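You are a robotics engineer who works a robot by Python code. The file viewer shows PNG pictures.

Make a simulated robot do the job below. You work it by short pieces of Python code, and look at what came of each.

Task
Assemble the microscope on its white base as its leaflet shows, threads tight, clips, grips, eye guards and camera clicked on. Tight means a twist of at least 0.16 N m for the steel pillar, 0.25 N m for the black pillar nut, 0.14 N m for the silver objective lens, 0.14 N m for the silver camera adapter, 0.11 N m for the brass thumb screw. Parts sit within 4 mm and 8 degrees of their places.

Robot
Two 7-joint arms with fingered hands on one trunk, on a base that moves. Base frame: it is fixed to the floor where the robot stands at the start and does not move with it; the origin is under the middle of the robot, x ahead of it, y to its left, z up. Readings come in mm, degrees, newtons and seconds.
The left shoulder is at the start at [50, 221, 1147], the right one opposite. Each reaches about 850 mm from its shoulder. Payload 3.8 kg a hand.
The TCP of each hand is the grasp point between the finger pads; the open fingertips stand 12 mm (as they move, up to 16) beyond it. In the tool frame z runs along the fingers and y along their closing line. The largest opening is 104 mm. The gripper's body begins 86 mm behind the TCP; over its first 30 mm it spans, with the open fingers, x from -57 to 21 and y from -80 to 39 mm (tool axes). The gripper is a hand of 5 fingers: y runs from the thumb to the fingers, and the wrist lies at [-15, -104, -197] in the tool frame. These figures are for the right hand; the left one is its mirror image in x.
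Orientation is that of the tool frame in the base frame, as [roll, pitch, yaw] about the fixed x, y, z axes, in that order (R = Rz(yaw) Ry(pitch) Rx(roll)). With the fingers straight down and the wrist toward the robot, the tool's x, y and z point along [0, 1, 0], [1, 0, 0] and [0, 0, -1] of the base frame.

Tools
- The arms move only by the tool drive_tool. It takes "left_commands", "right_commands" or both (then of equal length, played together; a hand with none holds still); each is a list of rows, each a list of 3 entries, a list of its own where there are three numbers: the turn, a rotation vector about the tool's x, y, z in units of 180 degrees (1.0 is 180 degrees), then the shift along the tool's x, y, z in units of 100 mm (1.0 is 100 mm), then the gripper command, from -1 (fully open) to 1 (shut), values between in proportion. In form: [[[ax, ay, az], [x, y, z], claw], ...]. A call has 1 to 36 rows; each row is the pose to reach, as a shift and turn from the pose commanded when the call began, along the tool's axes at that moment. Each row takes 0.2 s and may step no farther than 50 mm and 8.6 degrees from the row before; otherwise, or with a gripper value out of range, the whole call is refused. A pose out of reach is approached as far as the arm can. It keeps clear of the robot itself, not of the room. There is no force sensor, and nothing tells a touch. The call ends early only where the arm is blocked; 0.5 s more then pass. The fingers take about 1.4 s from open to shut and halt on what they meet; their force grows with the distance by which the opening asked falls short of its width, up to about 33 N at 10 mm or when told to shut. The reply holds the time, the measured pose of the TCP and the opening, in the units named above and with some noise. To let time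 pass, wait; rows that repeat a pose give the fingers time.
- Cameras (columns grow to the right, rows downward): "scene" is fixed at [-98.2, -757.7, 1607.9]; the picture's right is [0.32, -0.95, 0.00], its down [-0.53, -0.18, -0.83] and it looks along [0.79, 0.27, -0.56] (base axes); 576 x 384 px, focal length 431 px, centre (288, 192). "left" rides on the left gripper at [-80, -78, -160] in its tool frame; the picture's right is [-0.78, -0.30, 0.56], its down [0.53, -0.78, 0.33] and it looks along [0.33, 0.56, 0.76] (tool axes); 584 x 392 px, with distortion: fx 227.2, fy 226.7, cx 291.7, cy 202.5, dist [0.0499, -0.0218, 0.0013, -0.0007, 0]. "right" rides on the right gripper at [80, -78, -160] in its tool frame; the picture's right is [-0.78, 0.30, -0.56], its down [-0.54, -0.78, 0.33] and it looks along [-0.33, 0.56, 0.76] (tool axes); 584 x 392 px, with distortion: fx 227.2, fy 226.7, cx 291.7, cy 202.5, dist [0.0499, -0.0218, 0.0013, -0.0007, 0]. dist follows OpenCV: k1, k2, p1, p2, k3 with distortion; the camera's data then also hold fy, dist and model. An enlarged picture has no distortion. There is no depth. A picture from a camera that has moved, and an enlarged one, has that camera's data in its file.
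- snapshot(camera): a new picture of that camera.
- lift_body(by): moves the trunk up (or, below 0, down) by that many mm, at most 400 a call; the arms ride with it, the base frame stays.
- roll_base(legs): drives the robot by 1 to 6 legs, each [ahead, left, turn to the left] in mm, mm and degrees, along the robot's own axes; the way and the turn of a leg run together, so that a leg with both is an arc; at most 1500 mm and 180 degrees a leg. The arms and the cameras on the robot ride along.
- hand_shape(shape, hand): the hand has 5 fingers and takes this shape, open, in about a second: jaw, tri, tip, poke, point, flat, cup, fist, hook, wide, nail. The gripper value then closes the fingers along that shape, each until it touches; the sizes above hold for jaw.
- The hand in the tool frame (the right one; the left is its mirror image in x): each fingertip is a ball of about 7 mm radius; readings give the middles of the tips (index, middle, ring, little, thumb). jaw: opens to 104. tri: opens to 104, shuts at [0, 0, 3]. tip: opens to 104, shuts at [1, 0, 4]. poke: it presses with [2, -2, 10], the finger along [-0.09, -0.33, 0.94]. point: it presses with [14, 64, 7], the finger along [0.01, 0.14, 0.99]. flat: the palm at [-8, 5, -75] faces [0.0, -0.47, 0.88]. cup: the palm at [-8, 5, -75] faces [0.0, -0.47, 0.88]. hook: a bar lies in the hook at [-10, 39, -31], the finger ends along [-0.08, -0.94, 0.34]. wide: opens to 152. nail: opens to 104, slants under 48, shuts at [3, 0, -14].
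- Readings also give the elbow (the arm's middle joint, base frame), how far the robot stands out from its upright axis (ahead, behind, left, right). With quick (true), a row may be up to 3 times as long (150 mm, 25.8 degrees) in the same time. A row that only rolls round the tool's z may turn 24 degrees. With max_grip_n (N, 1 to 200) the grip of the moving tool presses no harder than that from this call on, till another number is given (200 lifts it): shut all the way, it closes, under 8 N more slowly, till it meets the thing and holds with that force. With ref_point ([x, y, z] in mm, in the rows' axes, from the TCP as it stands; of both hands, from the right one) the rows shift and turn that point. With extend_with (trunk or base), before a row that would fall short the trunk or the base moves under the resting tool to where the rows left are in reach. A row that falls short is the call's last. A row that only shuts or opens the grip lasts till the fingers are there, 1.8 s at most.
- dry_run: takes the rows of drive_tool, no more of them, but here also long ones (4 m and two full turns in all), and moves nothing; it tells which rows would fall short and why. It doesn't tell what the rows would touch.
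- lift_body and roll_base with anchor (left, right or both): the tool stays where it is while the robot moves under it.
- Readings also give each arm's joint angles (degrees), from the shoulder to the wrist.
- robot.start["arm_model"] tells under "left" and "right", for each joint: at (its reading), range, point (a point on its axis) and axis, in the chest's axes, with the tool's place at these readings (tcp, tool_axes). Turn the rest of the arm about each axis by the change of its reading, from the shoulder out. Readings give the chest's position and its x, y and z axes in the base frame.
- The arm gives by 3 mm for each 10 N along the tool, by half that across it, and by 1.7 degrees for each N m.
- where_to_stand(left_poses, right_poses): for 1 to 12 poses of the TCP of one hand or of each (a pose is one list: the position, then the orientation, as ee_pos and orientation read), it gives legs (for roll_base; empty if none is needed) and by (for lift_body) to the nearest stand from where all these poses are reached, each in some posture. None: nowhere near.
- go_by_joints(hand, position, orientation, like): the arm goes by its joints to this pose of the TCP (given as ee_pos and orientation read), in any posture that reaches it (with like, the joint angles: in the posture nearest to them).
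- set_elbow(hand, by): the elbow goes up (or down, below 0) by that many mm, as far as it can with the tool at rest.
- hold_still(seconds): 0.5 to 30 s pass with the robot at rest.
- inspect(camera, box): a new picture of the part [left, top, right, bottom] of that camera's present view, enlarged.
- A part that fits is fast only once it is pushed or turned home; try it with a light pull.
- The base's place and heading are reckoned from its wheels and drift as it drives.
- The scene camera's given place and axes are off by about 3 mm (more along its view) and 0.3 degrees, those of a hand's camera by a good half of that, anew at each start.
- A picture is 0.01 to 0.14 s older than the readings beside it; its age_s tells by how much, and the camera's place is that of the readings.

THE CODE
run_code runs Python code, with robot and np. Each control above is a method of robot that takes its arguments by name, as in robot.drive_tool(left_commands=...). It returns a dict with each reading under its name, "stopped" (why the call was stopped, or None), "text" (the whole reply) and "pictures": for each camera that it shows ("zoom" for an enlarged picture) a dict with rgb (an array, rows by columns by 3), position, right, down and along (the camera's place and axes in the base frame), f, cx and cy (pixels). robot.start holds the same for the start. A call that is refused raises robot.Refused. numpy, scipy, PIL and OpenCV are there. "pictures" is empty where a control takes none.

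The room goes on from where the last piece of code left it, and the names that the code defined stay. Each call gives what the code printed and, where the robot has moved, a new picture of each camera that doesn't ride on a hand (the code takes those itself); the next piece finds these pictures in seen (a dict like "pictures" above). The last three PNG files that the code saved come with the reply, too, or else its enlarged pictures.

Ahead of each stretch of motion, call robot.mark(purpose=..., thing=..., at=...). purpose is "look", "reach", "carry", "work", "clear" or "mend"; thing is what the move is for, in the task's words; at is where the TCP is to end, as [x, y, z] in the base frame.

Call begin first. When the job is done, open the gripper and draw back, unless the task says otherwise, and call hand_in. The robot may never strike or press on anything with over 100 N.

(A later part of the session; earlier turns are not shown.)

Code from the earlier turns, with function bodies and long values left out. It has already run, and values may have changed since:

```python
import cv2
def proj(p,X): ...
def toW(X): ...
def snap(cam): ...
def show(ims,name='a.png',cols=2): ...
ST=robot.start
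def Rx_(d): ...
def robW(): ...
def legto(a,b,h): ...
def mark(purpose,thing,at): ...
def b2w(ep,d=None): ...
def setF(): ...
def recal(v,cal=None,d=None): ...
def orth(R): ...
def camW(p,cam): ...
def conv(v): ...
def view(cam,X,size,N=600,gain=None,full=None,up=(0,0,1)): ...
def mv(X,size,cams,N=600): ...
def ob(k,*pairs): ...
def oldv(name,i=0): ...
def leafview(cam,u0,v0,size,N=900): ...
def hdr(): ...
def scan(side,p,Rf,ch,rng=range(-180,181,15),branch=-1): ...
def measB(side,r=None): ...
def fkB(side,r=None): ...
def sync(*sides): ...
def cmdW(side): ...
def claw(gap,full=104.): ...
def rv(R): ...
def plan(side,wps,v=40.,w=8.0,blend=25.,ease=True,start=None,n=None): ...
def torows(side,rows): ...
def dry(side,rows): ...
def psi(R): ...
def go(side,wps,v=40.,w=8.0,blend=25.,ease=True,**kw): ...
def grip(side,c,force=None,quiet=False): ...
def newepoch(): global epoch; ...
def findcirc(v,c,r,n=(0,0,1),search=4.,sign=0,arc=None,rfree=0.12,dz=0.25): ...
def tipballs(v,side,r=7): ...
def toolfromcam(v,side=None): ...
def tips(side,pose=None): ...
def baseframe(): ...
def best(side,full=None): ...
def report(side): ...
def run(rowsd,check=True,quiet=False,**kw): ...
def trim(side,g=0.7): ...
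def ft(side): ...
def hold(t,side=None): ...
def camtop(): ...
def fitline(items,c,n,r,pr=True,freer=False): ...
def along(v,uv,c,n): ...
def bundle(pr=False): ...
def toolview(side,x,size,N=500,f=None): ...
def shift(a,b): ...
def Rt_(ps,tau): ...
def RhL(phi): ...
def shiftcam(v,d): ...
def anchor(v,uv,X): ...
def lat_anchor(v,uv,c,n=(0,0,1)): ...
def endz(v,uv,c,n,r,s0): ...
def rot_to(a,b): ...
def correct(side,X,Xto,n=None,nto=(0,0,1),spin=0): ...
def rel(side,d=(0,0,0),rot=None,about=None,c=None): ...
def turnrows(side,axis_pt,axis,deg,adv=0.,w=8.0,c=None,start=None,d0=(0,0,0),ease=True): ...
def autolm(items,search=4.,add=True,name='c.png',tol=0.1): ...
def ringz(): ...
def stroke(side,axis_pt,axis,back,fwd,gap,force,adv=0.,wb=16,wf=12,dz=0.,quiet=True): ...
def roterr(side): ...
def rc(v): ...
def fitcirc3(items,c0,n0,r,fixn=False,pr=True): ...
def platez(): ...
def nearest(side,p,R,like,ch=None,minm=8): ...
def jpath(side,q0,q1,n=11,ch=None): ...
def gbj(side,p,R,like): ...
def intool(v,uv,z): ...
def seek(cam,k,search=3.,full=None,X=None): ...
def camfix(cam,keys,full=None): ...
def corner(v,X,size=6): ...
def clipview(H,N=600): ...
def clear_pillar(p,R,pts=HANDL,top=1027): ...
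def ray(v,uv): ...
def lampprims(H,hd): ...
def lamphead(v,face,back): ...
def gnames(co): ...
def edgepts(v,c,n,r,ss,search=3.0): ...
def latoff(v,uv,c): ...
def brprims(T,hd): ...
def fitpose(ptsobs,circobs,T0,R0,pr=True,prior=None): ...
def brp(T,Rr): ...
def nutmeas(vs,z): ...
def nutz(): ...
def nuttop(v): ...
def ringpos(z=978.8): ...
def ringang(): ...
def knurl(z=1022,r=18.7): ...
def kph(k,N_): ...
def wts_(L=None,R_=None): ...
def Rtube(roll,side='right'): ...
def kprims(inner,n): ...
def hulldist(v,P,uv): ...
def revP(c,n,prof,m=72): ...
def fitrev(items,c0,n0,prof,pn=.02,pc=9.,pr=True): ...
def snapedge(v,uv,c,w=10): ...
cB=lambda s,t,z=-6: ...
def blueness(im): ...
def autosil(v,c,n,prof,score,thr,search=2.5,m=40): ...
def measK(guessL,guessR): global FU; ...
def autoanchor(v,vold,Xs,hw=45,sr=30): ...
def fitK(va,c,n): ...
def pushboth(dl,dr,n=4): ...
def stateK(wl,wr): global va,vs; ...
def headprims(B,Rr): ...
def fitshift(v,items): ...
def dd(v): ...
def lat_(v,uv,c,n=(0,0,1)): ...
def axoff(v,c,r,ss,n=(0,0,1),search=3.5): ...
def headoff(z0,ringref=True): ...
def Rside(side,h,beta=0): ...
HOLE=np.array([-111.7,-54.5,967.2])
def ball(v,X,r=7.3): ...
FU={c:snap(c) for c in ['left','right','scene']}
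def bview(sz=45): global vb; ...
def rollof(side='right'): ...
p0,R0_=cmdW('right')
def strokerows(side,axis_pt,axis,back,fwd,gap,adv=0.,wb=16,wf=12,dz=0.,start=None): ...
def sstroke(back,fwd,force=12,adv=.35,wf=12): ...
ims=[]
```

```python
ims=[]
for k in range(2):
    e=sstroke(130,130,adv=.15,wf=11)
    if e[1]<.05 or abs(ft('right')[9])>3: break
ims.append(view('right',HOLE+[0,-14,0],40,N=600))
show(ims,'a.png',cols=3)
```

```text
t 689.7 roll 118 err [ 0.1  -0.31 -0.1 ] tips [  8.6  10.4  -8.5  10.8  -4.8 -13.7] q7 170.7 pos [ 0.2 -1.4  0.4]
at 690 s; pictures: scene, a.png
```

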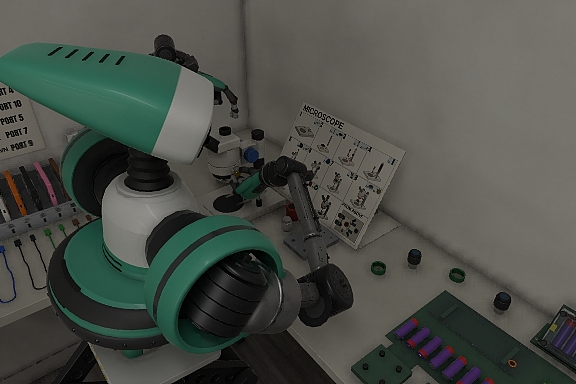

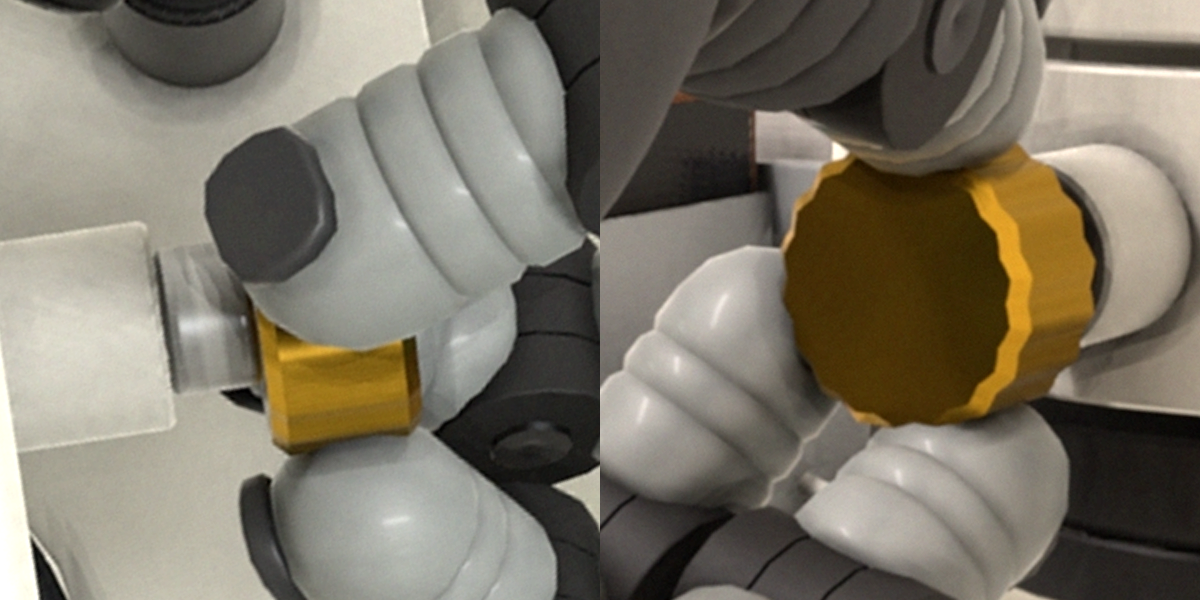

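```python
def ravg(side,n=6):
    E=[]
    for i in range(n):
        pk,Rk=toolfromcam(snap(side)); E.append(rv(Rk@cmdW(side)[1].T))
    return np.mean(E,0).round(3),np.std(E,0).round(3)
print('loaded',ravg('right'),roterr('right').round(2).tolist())
p0,R0_=cmdW('right')
run({'right':[(p0,R0_,claw(26))]},quiet=True); print('free',ravg('right'),roterr('right').round(2).tolist(),ft('right'))
FU.update({c:snap(c) for c in ['left','right','scene']})
vk0=mv(HOLE+[0,-12,0],30,['left','scene','right'],N=600); show(vk0,'a.png',cols=3)
```

```text
loaded (array([ 0.12, -0.31, -0.05]), array([0., 0., 0.])) [[0.09, -0.3, -0.04], [0.12, -0.31, -0.05], [0.09, -0.31, -0.22]]
free (array([ 0.15, -0.26, -0.03]), array([0., 0., 0.])) [[0.18, -0.2, -0.18], [0.15, -0.26, -0.03], [0.2, -0.29, -0.06]] [  9.1  19.7   3.7  -8.1  20.5   4.3 -25.1  -5.6 -58.3  -0.6 -20.8   3. ]
at 691 s; pictures: scene, a.png
```

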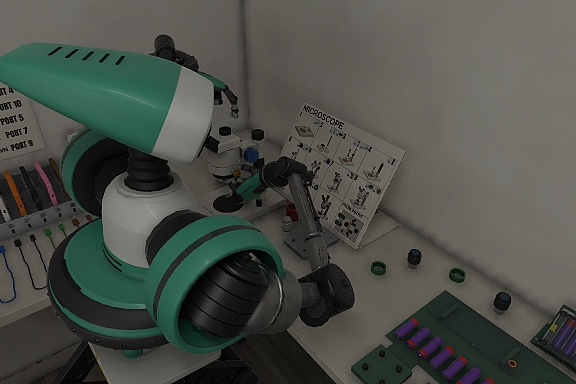

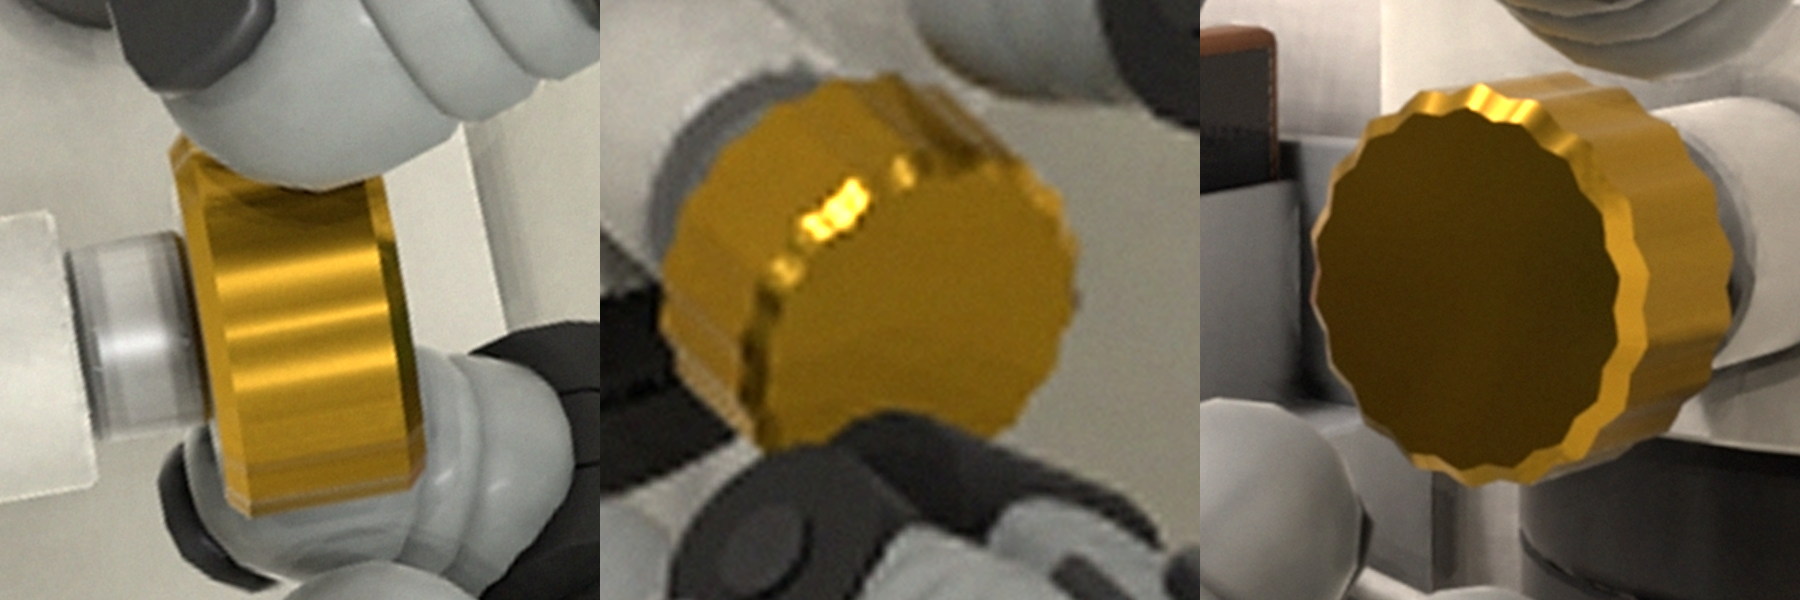

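```python
from scipy.ndimage import map_coordinates as mc2
def sph(v,c=None,n=18,r=9.0):
    c=np.array([-112.2,-53.7-15.3,967.]) if c is None else c
    im=v['rgb'].astype(float); th=np.radians(np.arange(0,360,1.)); best_=None
    for da in np.arange(-2.5,2.6,.25):
        for dz in np.arange(-2.5,2.6,.25):
            P=c+[da,0,dz]+r*np.c_[np.sin(th),0*th,np.cos(th)]; uv=proj(v,P)-.5
            s=np.log(mc2(im[...,0],[uv[:,1],uv[:,0]],order=1,mode='nearest')+20); s=s-np.convolve(np.r_[s[-10:],s,s[:10]],np.ones(21)/21,'valid'); z=(s*np.exp(1j*n*th)).mean()
            if best_ is None or abs(z)>abs(best_[0]): best_=(z,da,dz)
    return round(np.degrees(np.angle(best_[0]))/n,1),round(abs(best_[0]),3),best_[1:]
print(sph(vk0[2],r=8.7))
p0,R0_=cmdW('right'); p0=p0+[0,-.3,0]
rows=turnrows('right',p0,[0,1,0],-30,w=16,start=(p0,R0_,claw(26))); rows.append((rows[-1][0],rows[-1][1],1.0))
run({'right':rows},max_grip_n=18,quiet=True); hold(.6); print(ft('right'),ravg('right',1)[0])
ims=[view('right',HOLE+[0,-14,0],30,N=600)]; print(sph(ims[-1],r=8.7))
for k in range(2):
    run({'right':turnrows('right',p0,[0,1,0],8,w=4,ease=False)},quiet=True); ims.append(view('right',HOLE+[0,-14,0],30,N=600)); print(ft('right'),ravg('right',1)[0],sph(ims[-1],r=8.7))
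show(ims,'a.png',cols=3)
```

```text
(np.float64(-8.5), np.float64(0.096), (np.float64(0.25), np.float64(1.0)))
[  8.5  12.5   3.8  -8.8  10.7   3.8 -24.5  -7.1 -61.5  -0.1 -14.9   3.2] [-0.34 -0.07 -0.02]
(np.float64(-8.4), np.float64(0.075), (np.float64(0.5), np.float64(1.0)))
[  9.2  12.5   4.1  -7.9  11.2   4.2 -26.   -3.6 -66.7  -1.  -14.7   2.3] [-0.08 -0.11 -0.09] (np.float64(-8.2), np.float64(0.08), (np.float64(0.25), np.float64(0.5)))
[  9.2  10.8   2.2  -8.7  11.3   4.  -26.   -3.6 -66.7  -3.2 -15.    2.1] [-0.12  0.14 -0.1 ] (np.float64(-9.3), np.float64(0.076), (np.float64(0.5), np.float64(0.25)))
at 696 s; pictures: scene, a.png
```

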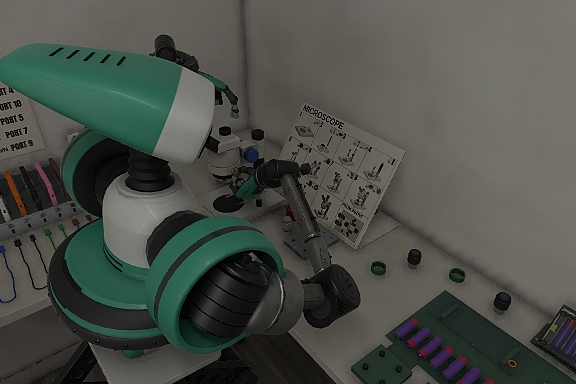

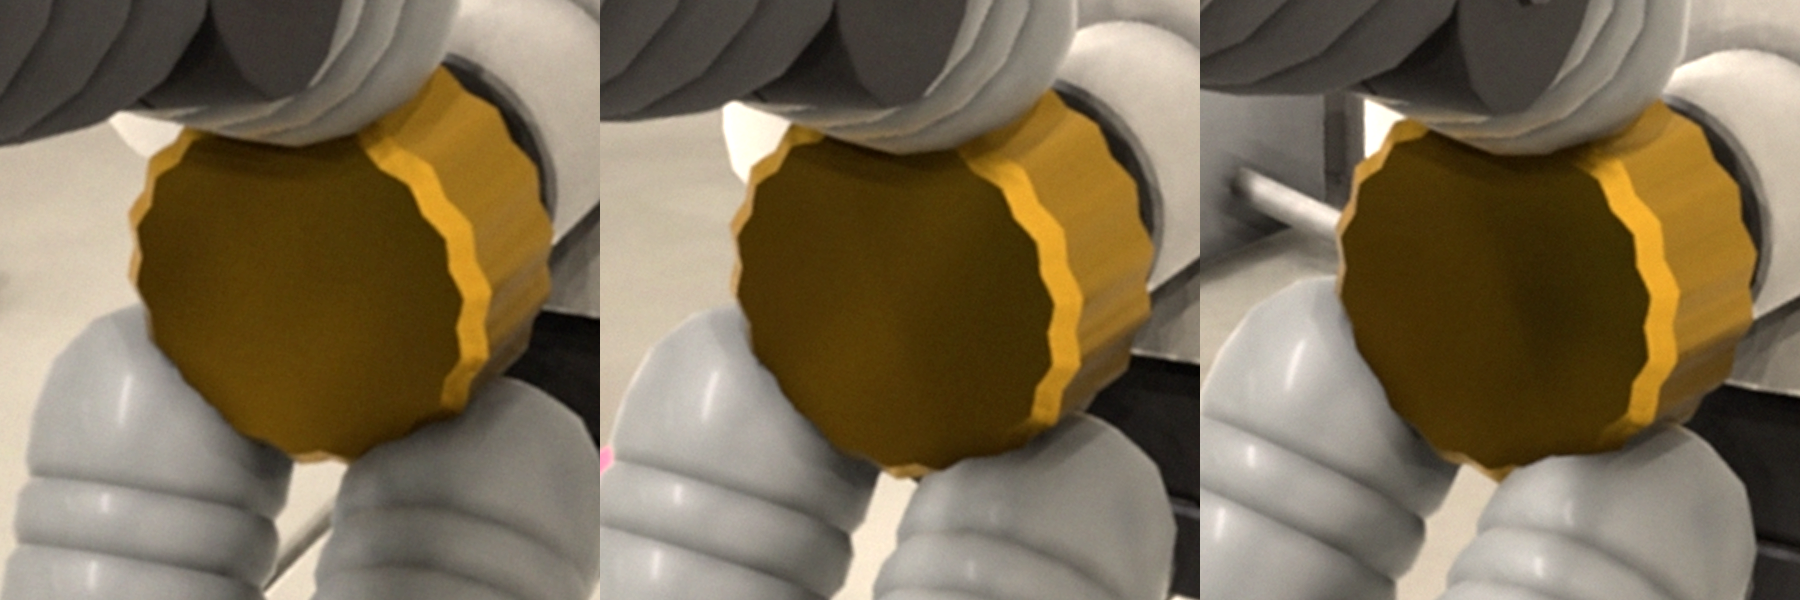

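```python
p0,R0_=cmdW('right')
rows=[(p0,R0_,claw(24))]; rows+=turnrows('right',p0,[0,1,0],-20,w=16,start=rows[-1]); rows.append((rows[-1][0],rows[-1][1],1.0))
run({'right':rows},max_grip_n=28,quiet=True); hold(1.0); print(ft('right'),ravg('right',1)[0],toolfromcam(snap('right'))[0])
ims=[view('right',HOLE+[0,-14,0],30,N=600)]; print(sph(ims[-1],r=8.7))
for k in range(2):
    run({'right':turnrows('right',p0,[0,1,0],8,w=8,ease=False)},quiet=True); ims.append(view('right',HOLE+[0,-14,0],30,N=600)); print(ft('right'),ravg('right',1)[0],toolfromcam(snap('right'))[0],sph(ims[-1],r=8.7))
show(ims,'a.png',cols=3)
```

```text
[  4.4  12.3   5.2 -12.9   8.5   3.  -24.4  -6.  -63.9  -3.5 -15.6   3. ] [-0.06 -0.04 -0.06] [-109.87  -69.62  965.45]
(np.float64(-9.1), np.float64(0.07), (np.float64(-1.25), np.float64(0.5)))
[  6.8  11.5   5.   -8.9   9.    4.1 -25.3  -4.9 -66.2  -2.5 -14.    1.7] [ 0.08 -0.07 -0.08] [-111.52  -69.42  965.78] (np.float64(-8.5), np.float64(0.096), (np.float64(0.75), np.float64(0.25)))
[  6.3  12.7   5.1  -9.    9.9   4.1 -25.5  -3.7 -65.9  -5.  -13.8   2. ] [-0.09 -0.12  0.03] [-110.27  -69.82  966.02] (np.float64(-8.1), np.float64(0.081), (np.float64(1.75), np.float64(0.75)))
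at 702 s; pictures: scene, a.png
```

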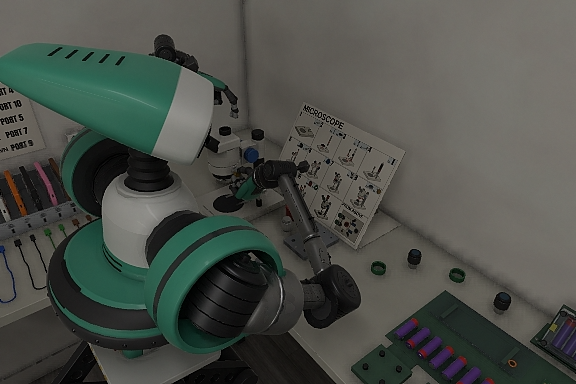

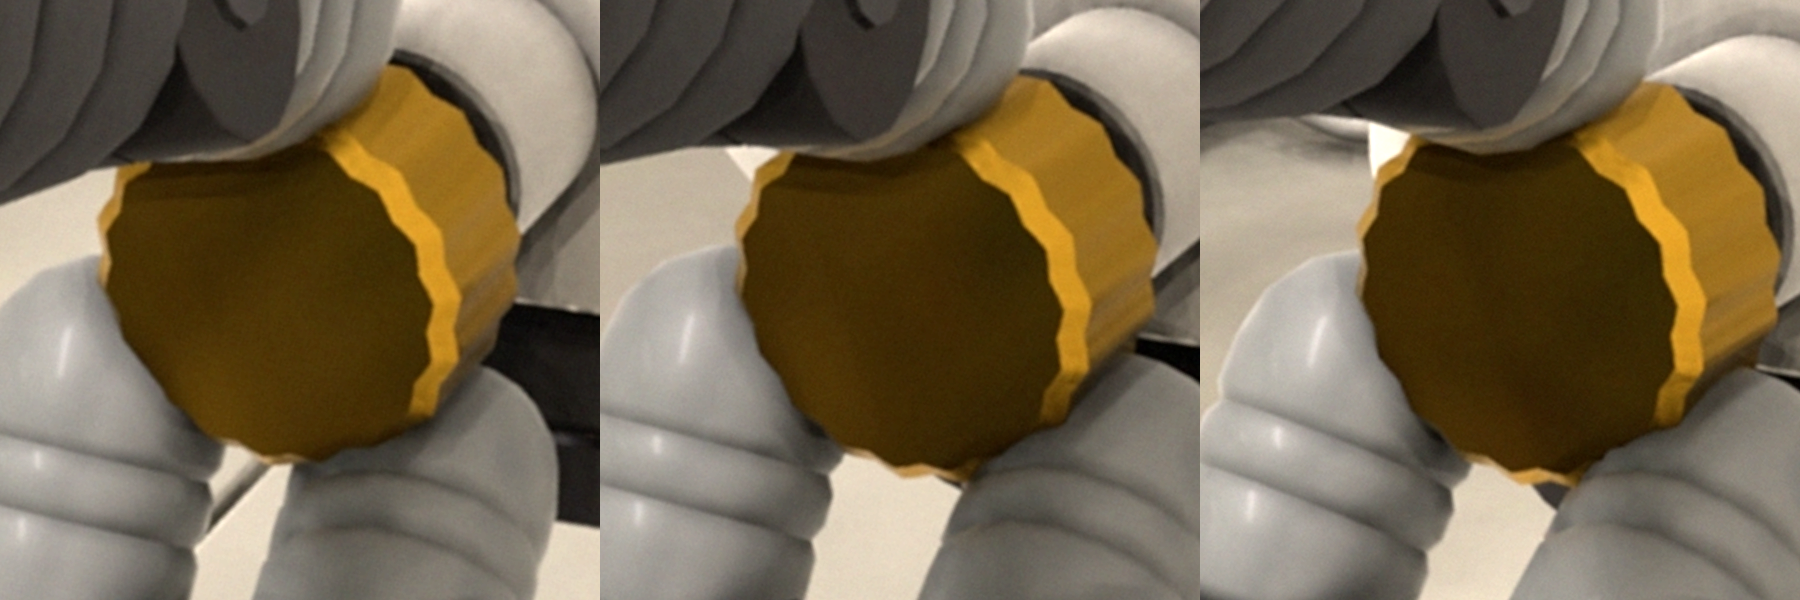

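```python
ims=[]
for k in range(2):
    p0,R0_=cmdW('right')
    run({'right':turnrows('right',p0,[0,1,0],8,w=8,ease=False,d0=R0_@[-1.5,0,0])},quiet=True); ims.append(view('right',HOLE+[0,-14,0],30,N=600)); print(round(rollof()),ft('right'),ravg('right',1)[0],toolfromcam(snap('right'))[0],sph(ims[-1],r=8.7))
    if abs(ft('right')[9])>6: break
ims.append(view('left',HOLE+[0,-10,0],40,N=600))
show(ims,'a.png',cols=3)
```

```text
108 [  9.2  11.8   4.5  -7.3   7.5   2.  -25.5  -3.7 -65.9  -3.5 -13.2   1.7] [-0.09 -0.13  0.3 ] [-114.34  -68.44  967.05] (np.float64(-8.5), np.float64(0.135), (np.float64(0.0), np.float64(1.75)))
116 [ 10.6  12.2   4.9  -9.2   4.    2.1 -25.5  -3.7 -65.9  -3.5 -13.2   1.7] [-0.32 -0.15  0.05] [-115.01  -69.06  967.19] (np.float64(-8.1), np.float64(0.115), (np.float64(1.0), np.float64(1.0)))
at 703 s; pictures: scene, a.png
```

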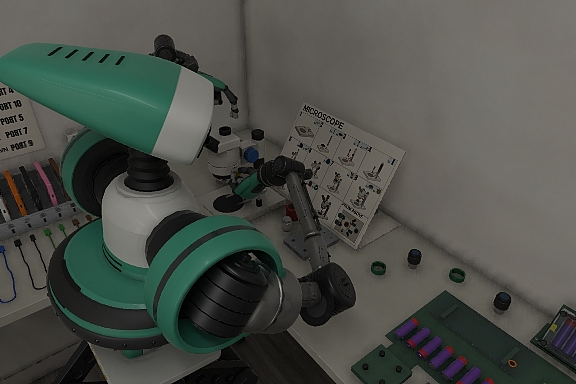

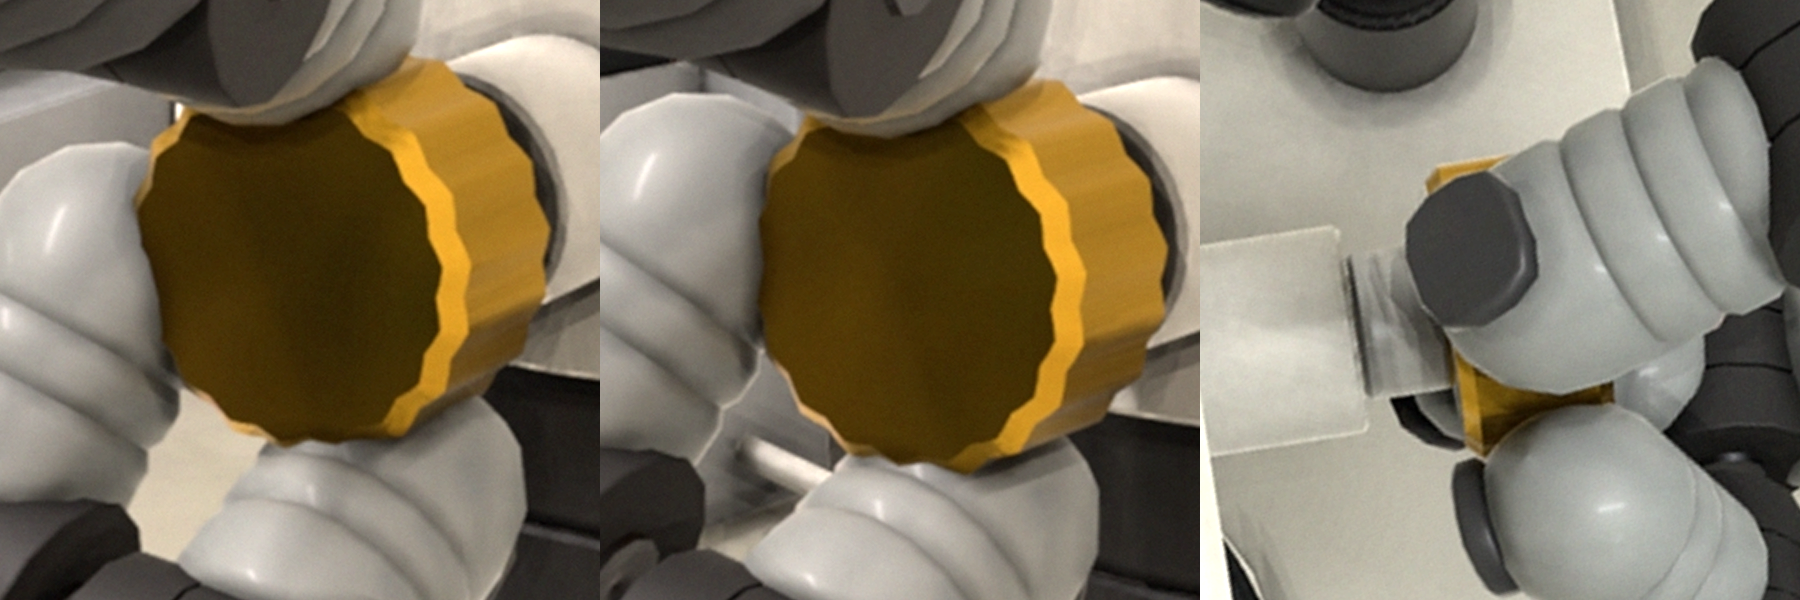

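```python
p0,R0_=cmdW('right'); pS=np.array([-112.2,-69.2,966.0])
rows=[(p0,R0_,claw(26))]; rows+=turnrows('right',p0,[0,1,0],-66,w=16,start=rows[-1],d0=pS-p0); rows.append((rows[-1][0],rows[-1][1],1.0))
run({'right':rows},max_grip_n=15,quiet=True); hold(.6)
ims=[view('right',HOLE+[0,-14,0],30,N=600)]; print(round(rollof()),ft('right')[[0,1,3,4,9,10]],ravg('right',1)[0],toolfromcam(snap('right'))[0].round(1),sph(ims[-1],r=8.7))
for k in range(4):
    run({'right':turnrows('right',pS,[0,1,0],14,w=7,ease=False)},quiet=True); ims.append(view('right',HOLE+[0,-14,0],30,N=600)); print(round(rollof()),ft('right')[[0,1,3,4,9,10]],ravg('right',1)[0],toolfromcam(snap('right'))[0].round(1),sph(ims[-1],r=8.7))
    if abs(ft('right')[9])>7: break
show(ims,'a.png',cols=3)
```

```text
50 [  8.8  14.2  -8.4  11.7  -0.7 -14. ] [-0.04  0.06 -0.03] [-111.9  -70.   965.8] (np.float64(-7.3), np.float64(0.059), (np.float64(0.0), np.float64(-1.5)))
64 [ 10.1  11.7  -8.4  11.7  -2.5 -13.4] [0.06 0.08 0.15] [-112.1  -69.4  966.5] (np.float64(-7.3), np.float64(0.06), (np.float64(-0.75), np.float64(-0.5)))
78 [ 10.3  11.3  -8.4  11.7  -5.7 -12.8] [ 0.1  -0.31  0.02] [-111.8  -69.2  965.4] (np.float64(-7.0), np.float64(0.056), (np.float64(-0.75), np.float64(-1.0)))
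92 [ 10.1  12.1  -9.6   8.6  -2.9 -12.9] [-0.07 -0.18  0.  ] [-112.6  -68.7  967. ] (np.float64(2.5), np.float64(0.08), (np.float64(0.75), np.float64(1.5)))
106 [ 10.1  12.1  -8.4  10.6  -2.9 -12.9] [ 0.04 -0.51  0.13] [-112.4  -70.2  966.8] (np.float64(3.9), np.float64(0.093), (np.float64(0.0), np.float64(0.25)))
at 711 s; pictures: scene, a.png
```

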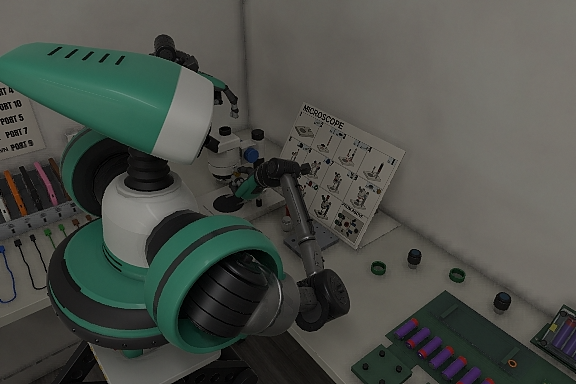

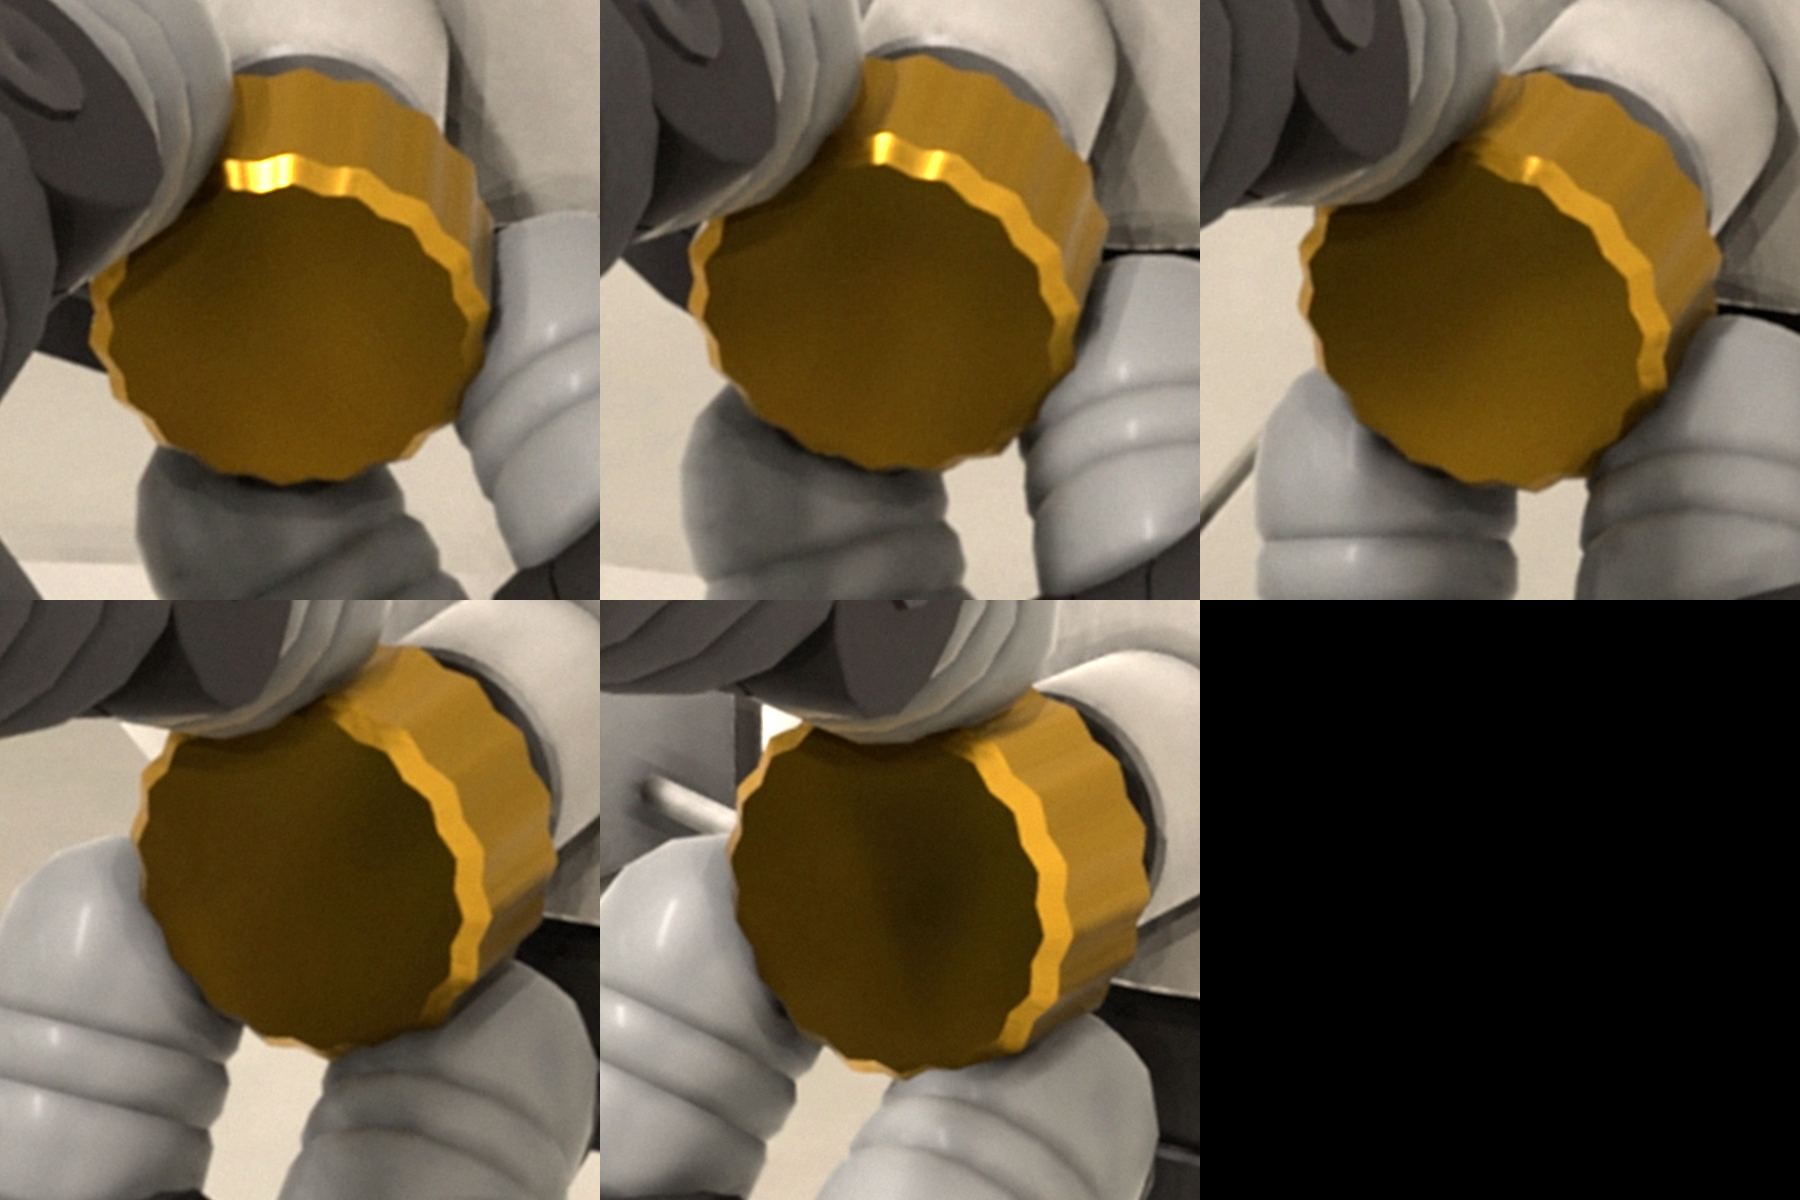

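```python
run({'right':turnrows('right',pS,[0,1,0],10,w=5,ease=False)},quiet=True); v=view('right',HOLE+[0,-14,0],30,N=600); print(round(rollof()),ft('right')[[0,1,3,4,9,10]],ravg('right',1)[0],sph(v,r=8.7))
p0,R0_=cmdW('right')
run({'right':[(p0,R0_,claw(34))]},quiet=True); v2=view('right',HOLE+[0,-14,0],30,N=600); print(ravg('right',1)[0],sph(v2,r=8.7))
vv=headoff(934.5); show([v,v2,view('left',HOLE+[0,-10,0],40,N=600)],'b.png',cols=3)
```

```text
116 [ 10.1  12.1  -9.2  10.5  -4.1 -13. ] [-0.15 -0.24  0.12] (np.float64(4.1), np.float64(0.091), (np.float64(1.75), np.float64(0.75)))
[-0.07  0.03  0.06] (np.float64(3.6), np.float64(0.115), (np.float64(1.0), np.float64(1.5)))
scene ring [[-47.5, 45.4], [-47.4, 46.7], [-47.5, 45.8]]
  black [[-41.3, 41.3], [-35.4, 34.9], [-35.0, 35.4]]
  body [[-46.8, 44.7], [-47.0, 44.7], [-47.2, 45.0], [-47.2, 45.0]]
right ring [[-49.0, 45.1], [-48.5, 49.0], [-46.8, 46.1]]
  black [[-34.2, 39.4], [-38.1, 38.7], [-36.5, 38.7]]
  body [[-45.5, 42.4], [-45.3, 44.8], [-44.7, 45.0], [-46.9, 47.5]]
at 713 s; pictures: scene, a.png, b.png
```

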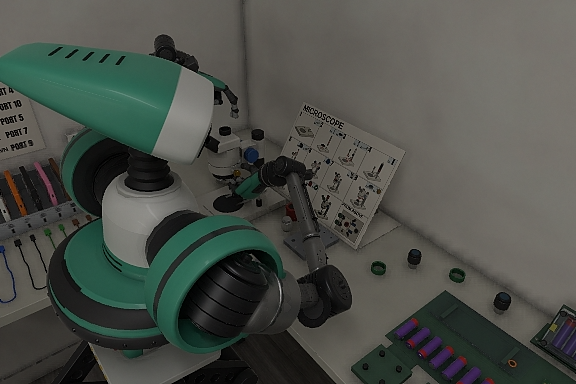

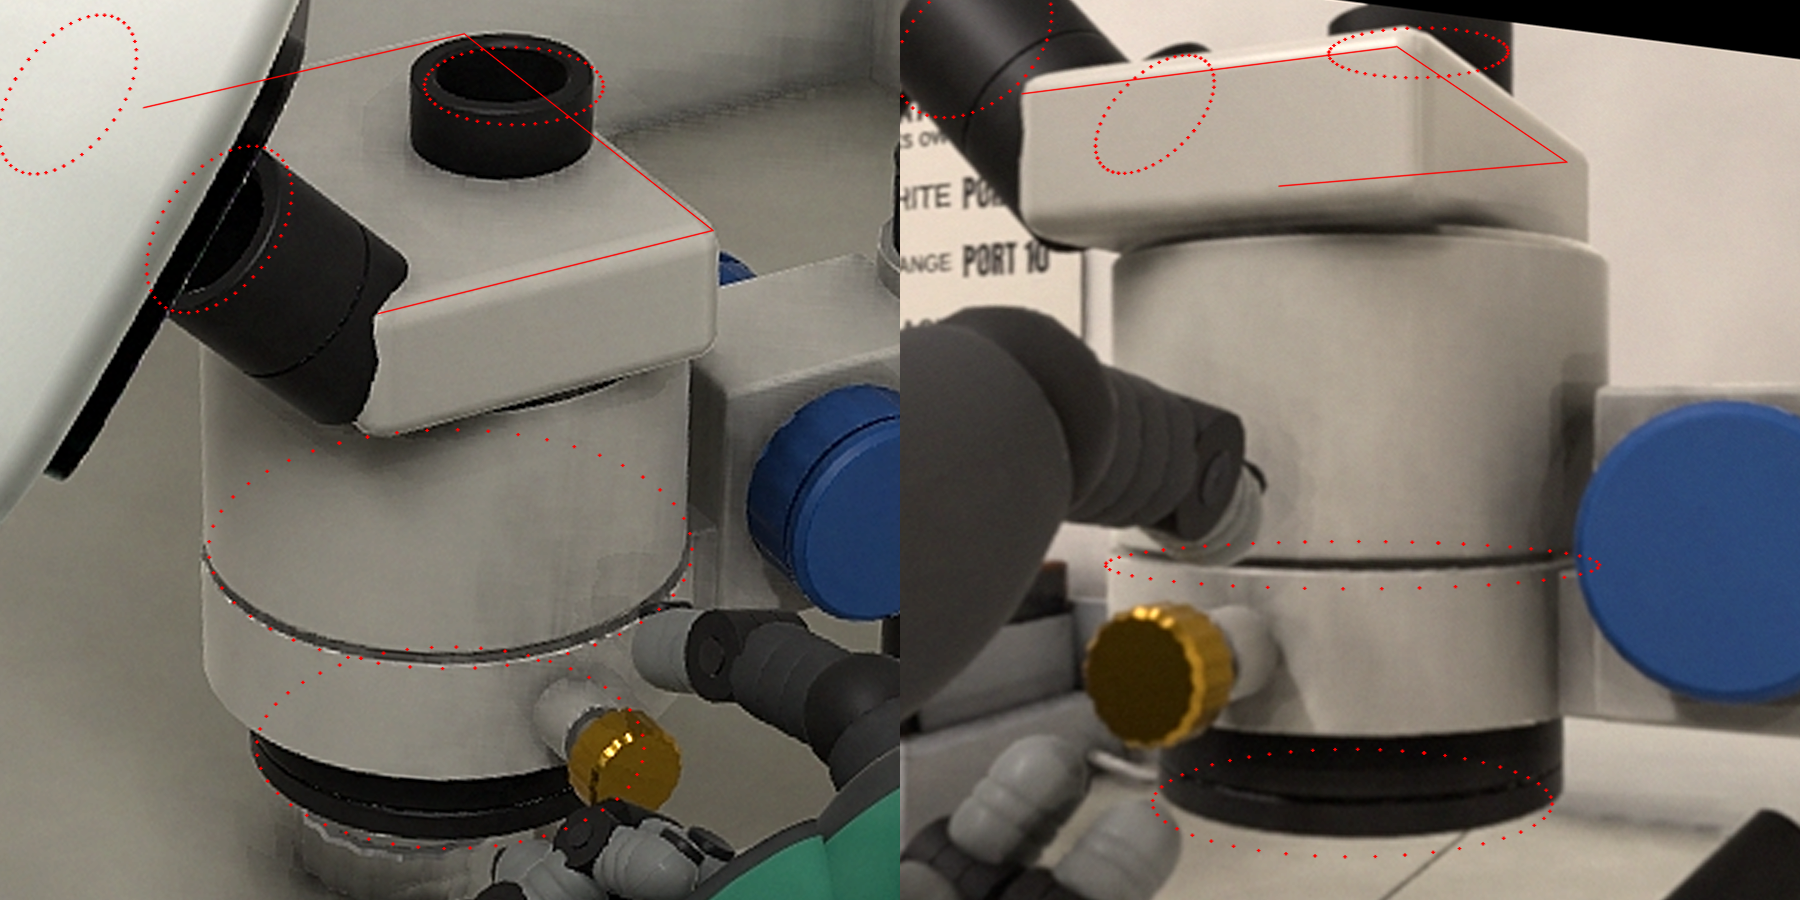

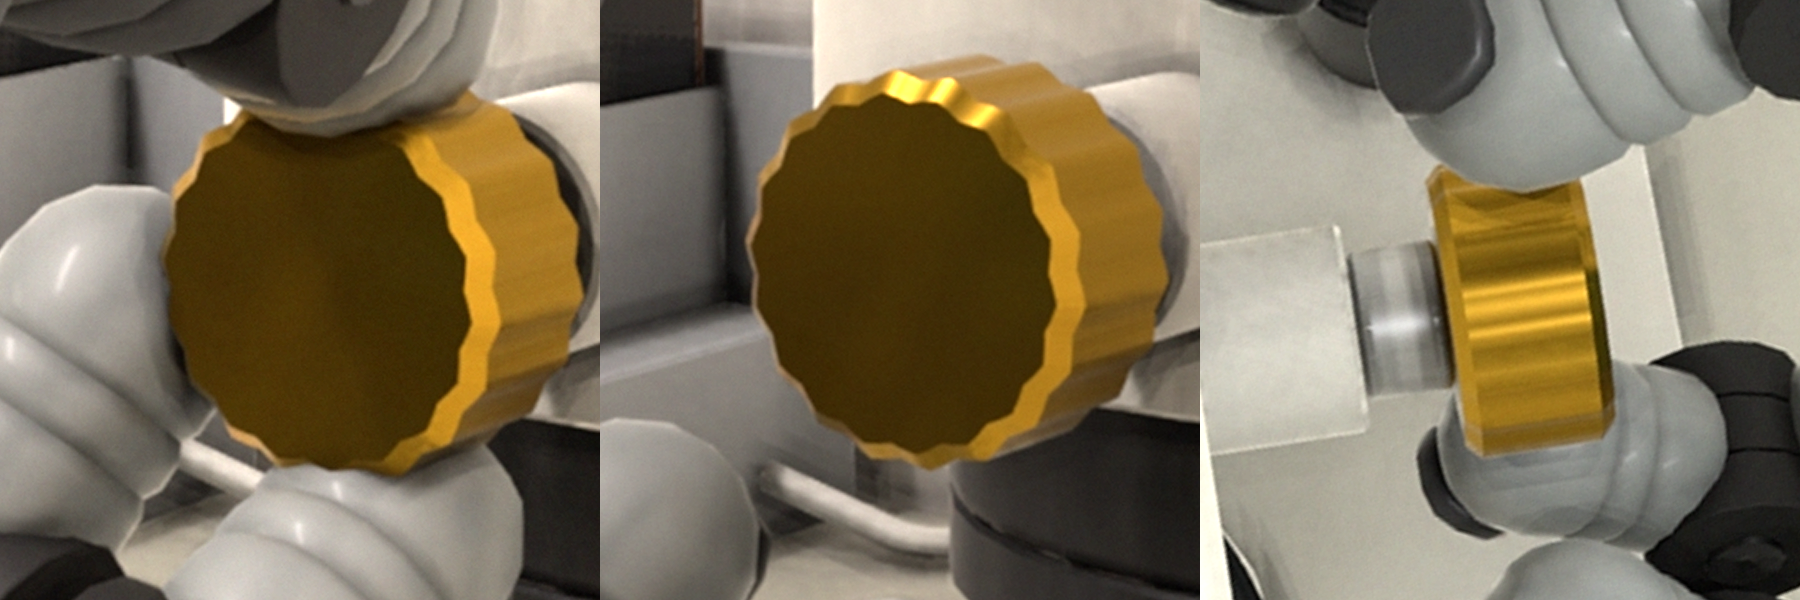

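```python
print([l for l in robot.start['text'].split('\n') if 'stands out' in l or 'elbow' in l or 'chest' in l])
FU={c:snap(c) for c in ['left','right','scene']}
def up2(im,k=1.6,g=2.0): return cv2.resize(np.clip(im.astype(float)*g,0,255).astype(np.uint8),None,fx=k,fy=k,interpolation=cv2.INTER_CUBIC)
show([up2(FU['left']['rgb']),up2(FU['right']['rgb']),up2(FU['scene']['rgb'])],'a.png')
print(FU['scene']['position'],robW())
```

```text
['left_elbow: [338.5, 279.7, 1123.9]', 'right_elbow: [52.6, -507.9, 1078.1]', 'stands out: [628.0, 366.0, 349.0, 576.0]', 'chest position: [10.9, -0.6, 1152.6]', 'chest axes: [[0.99, 0.0, -0.1411], [0.0, 1.0, 0.0001], [0.1411, -0.0001, 0.99]]']
[-633.92 -969.66 1606.91] [-497.8  -362.82    0.91]
at 713 s; pictures: a.png
```

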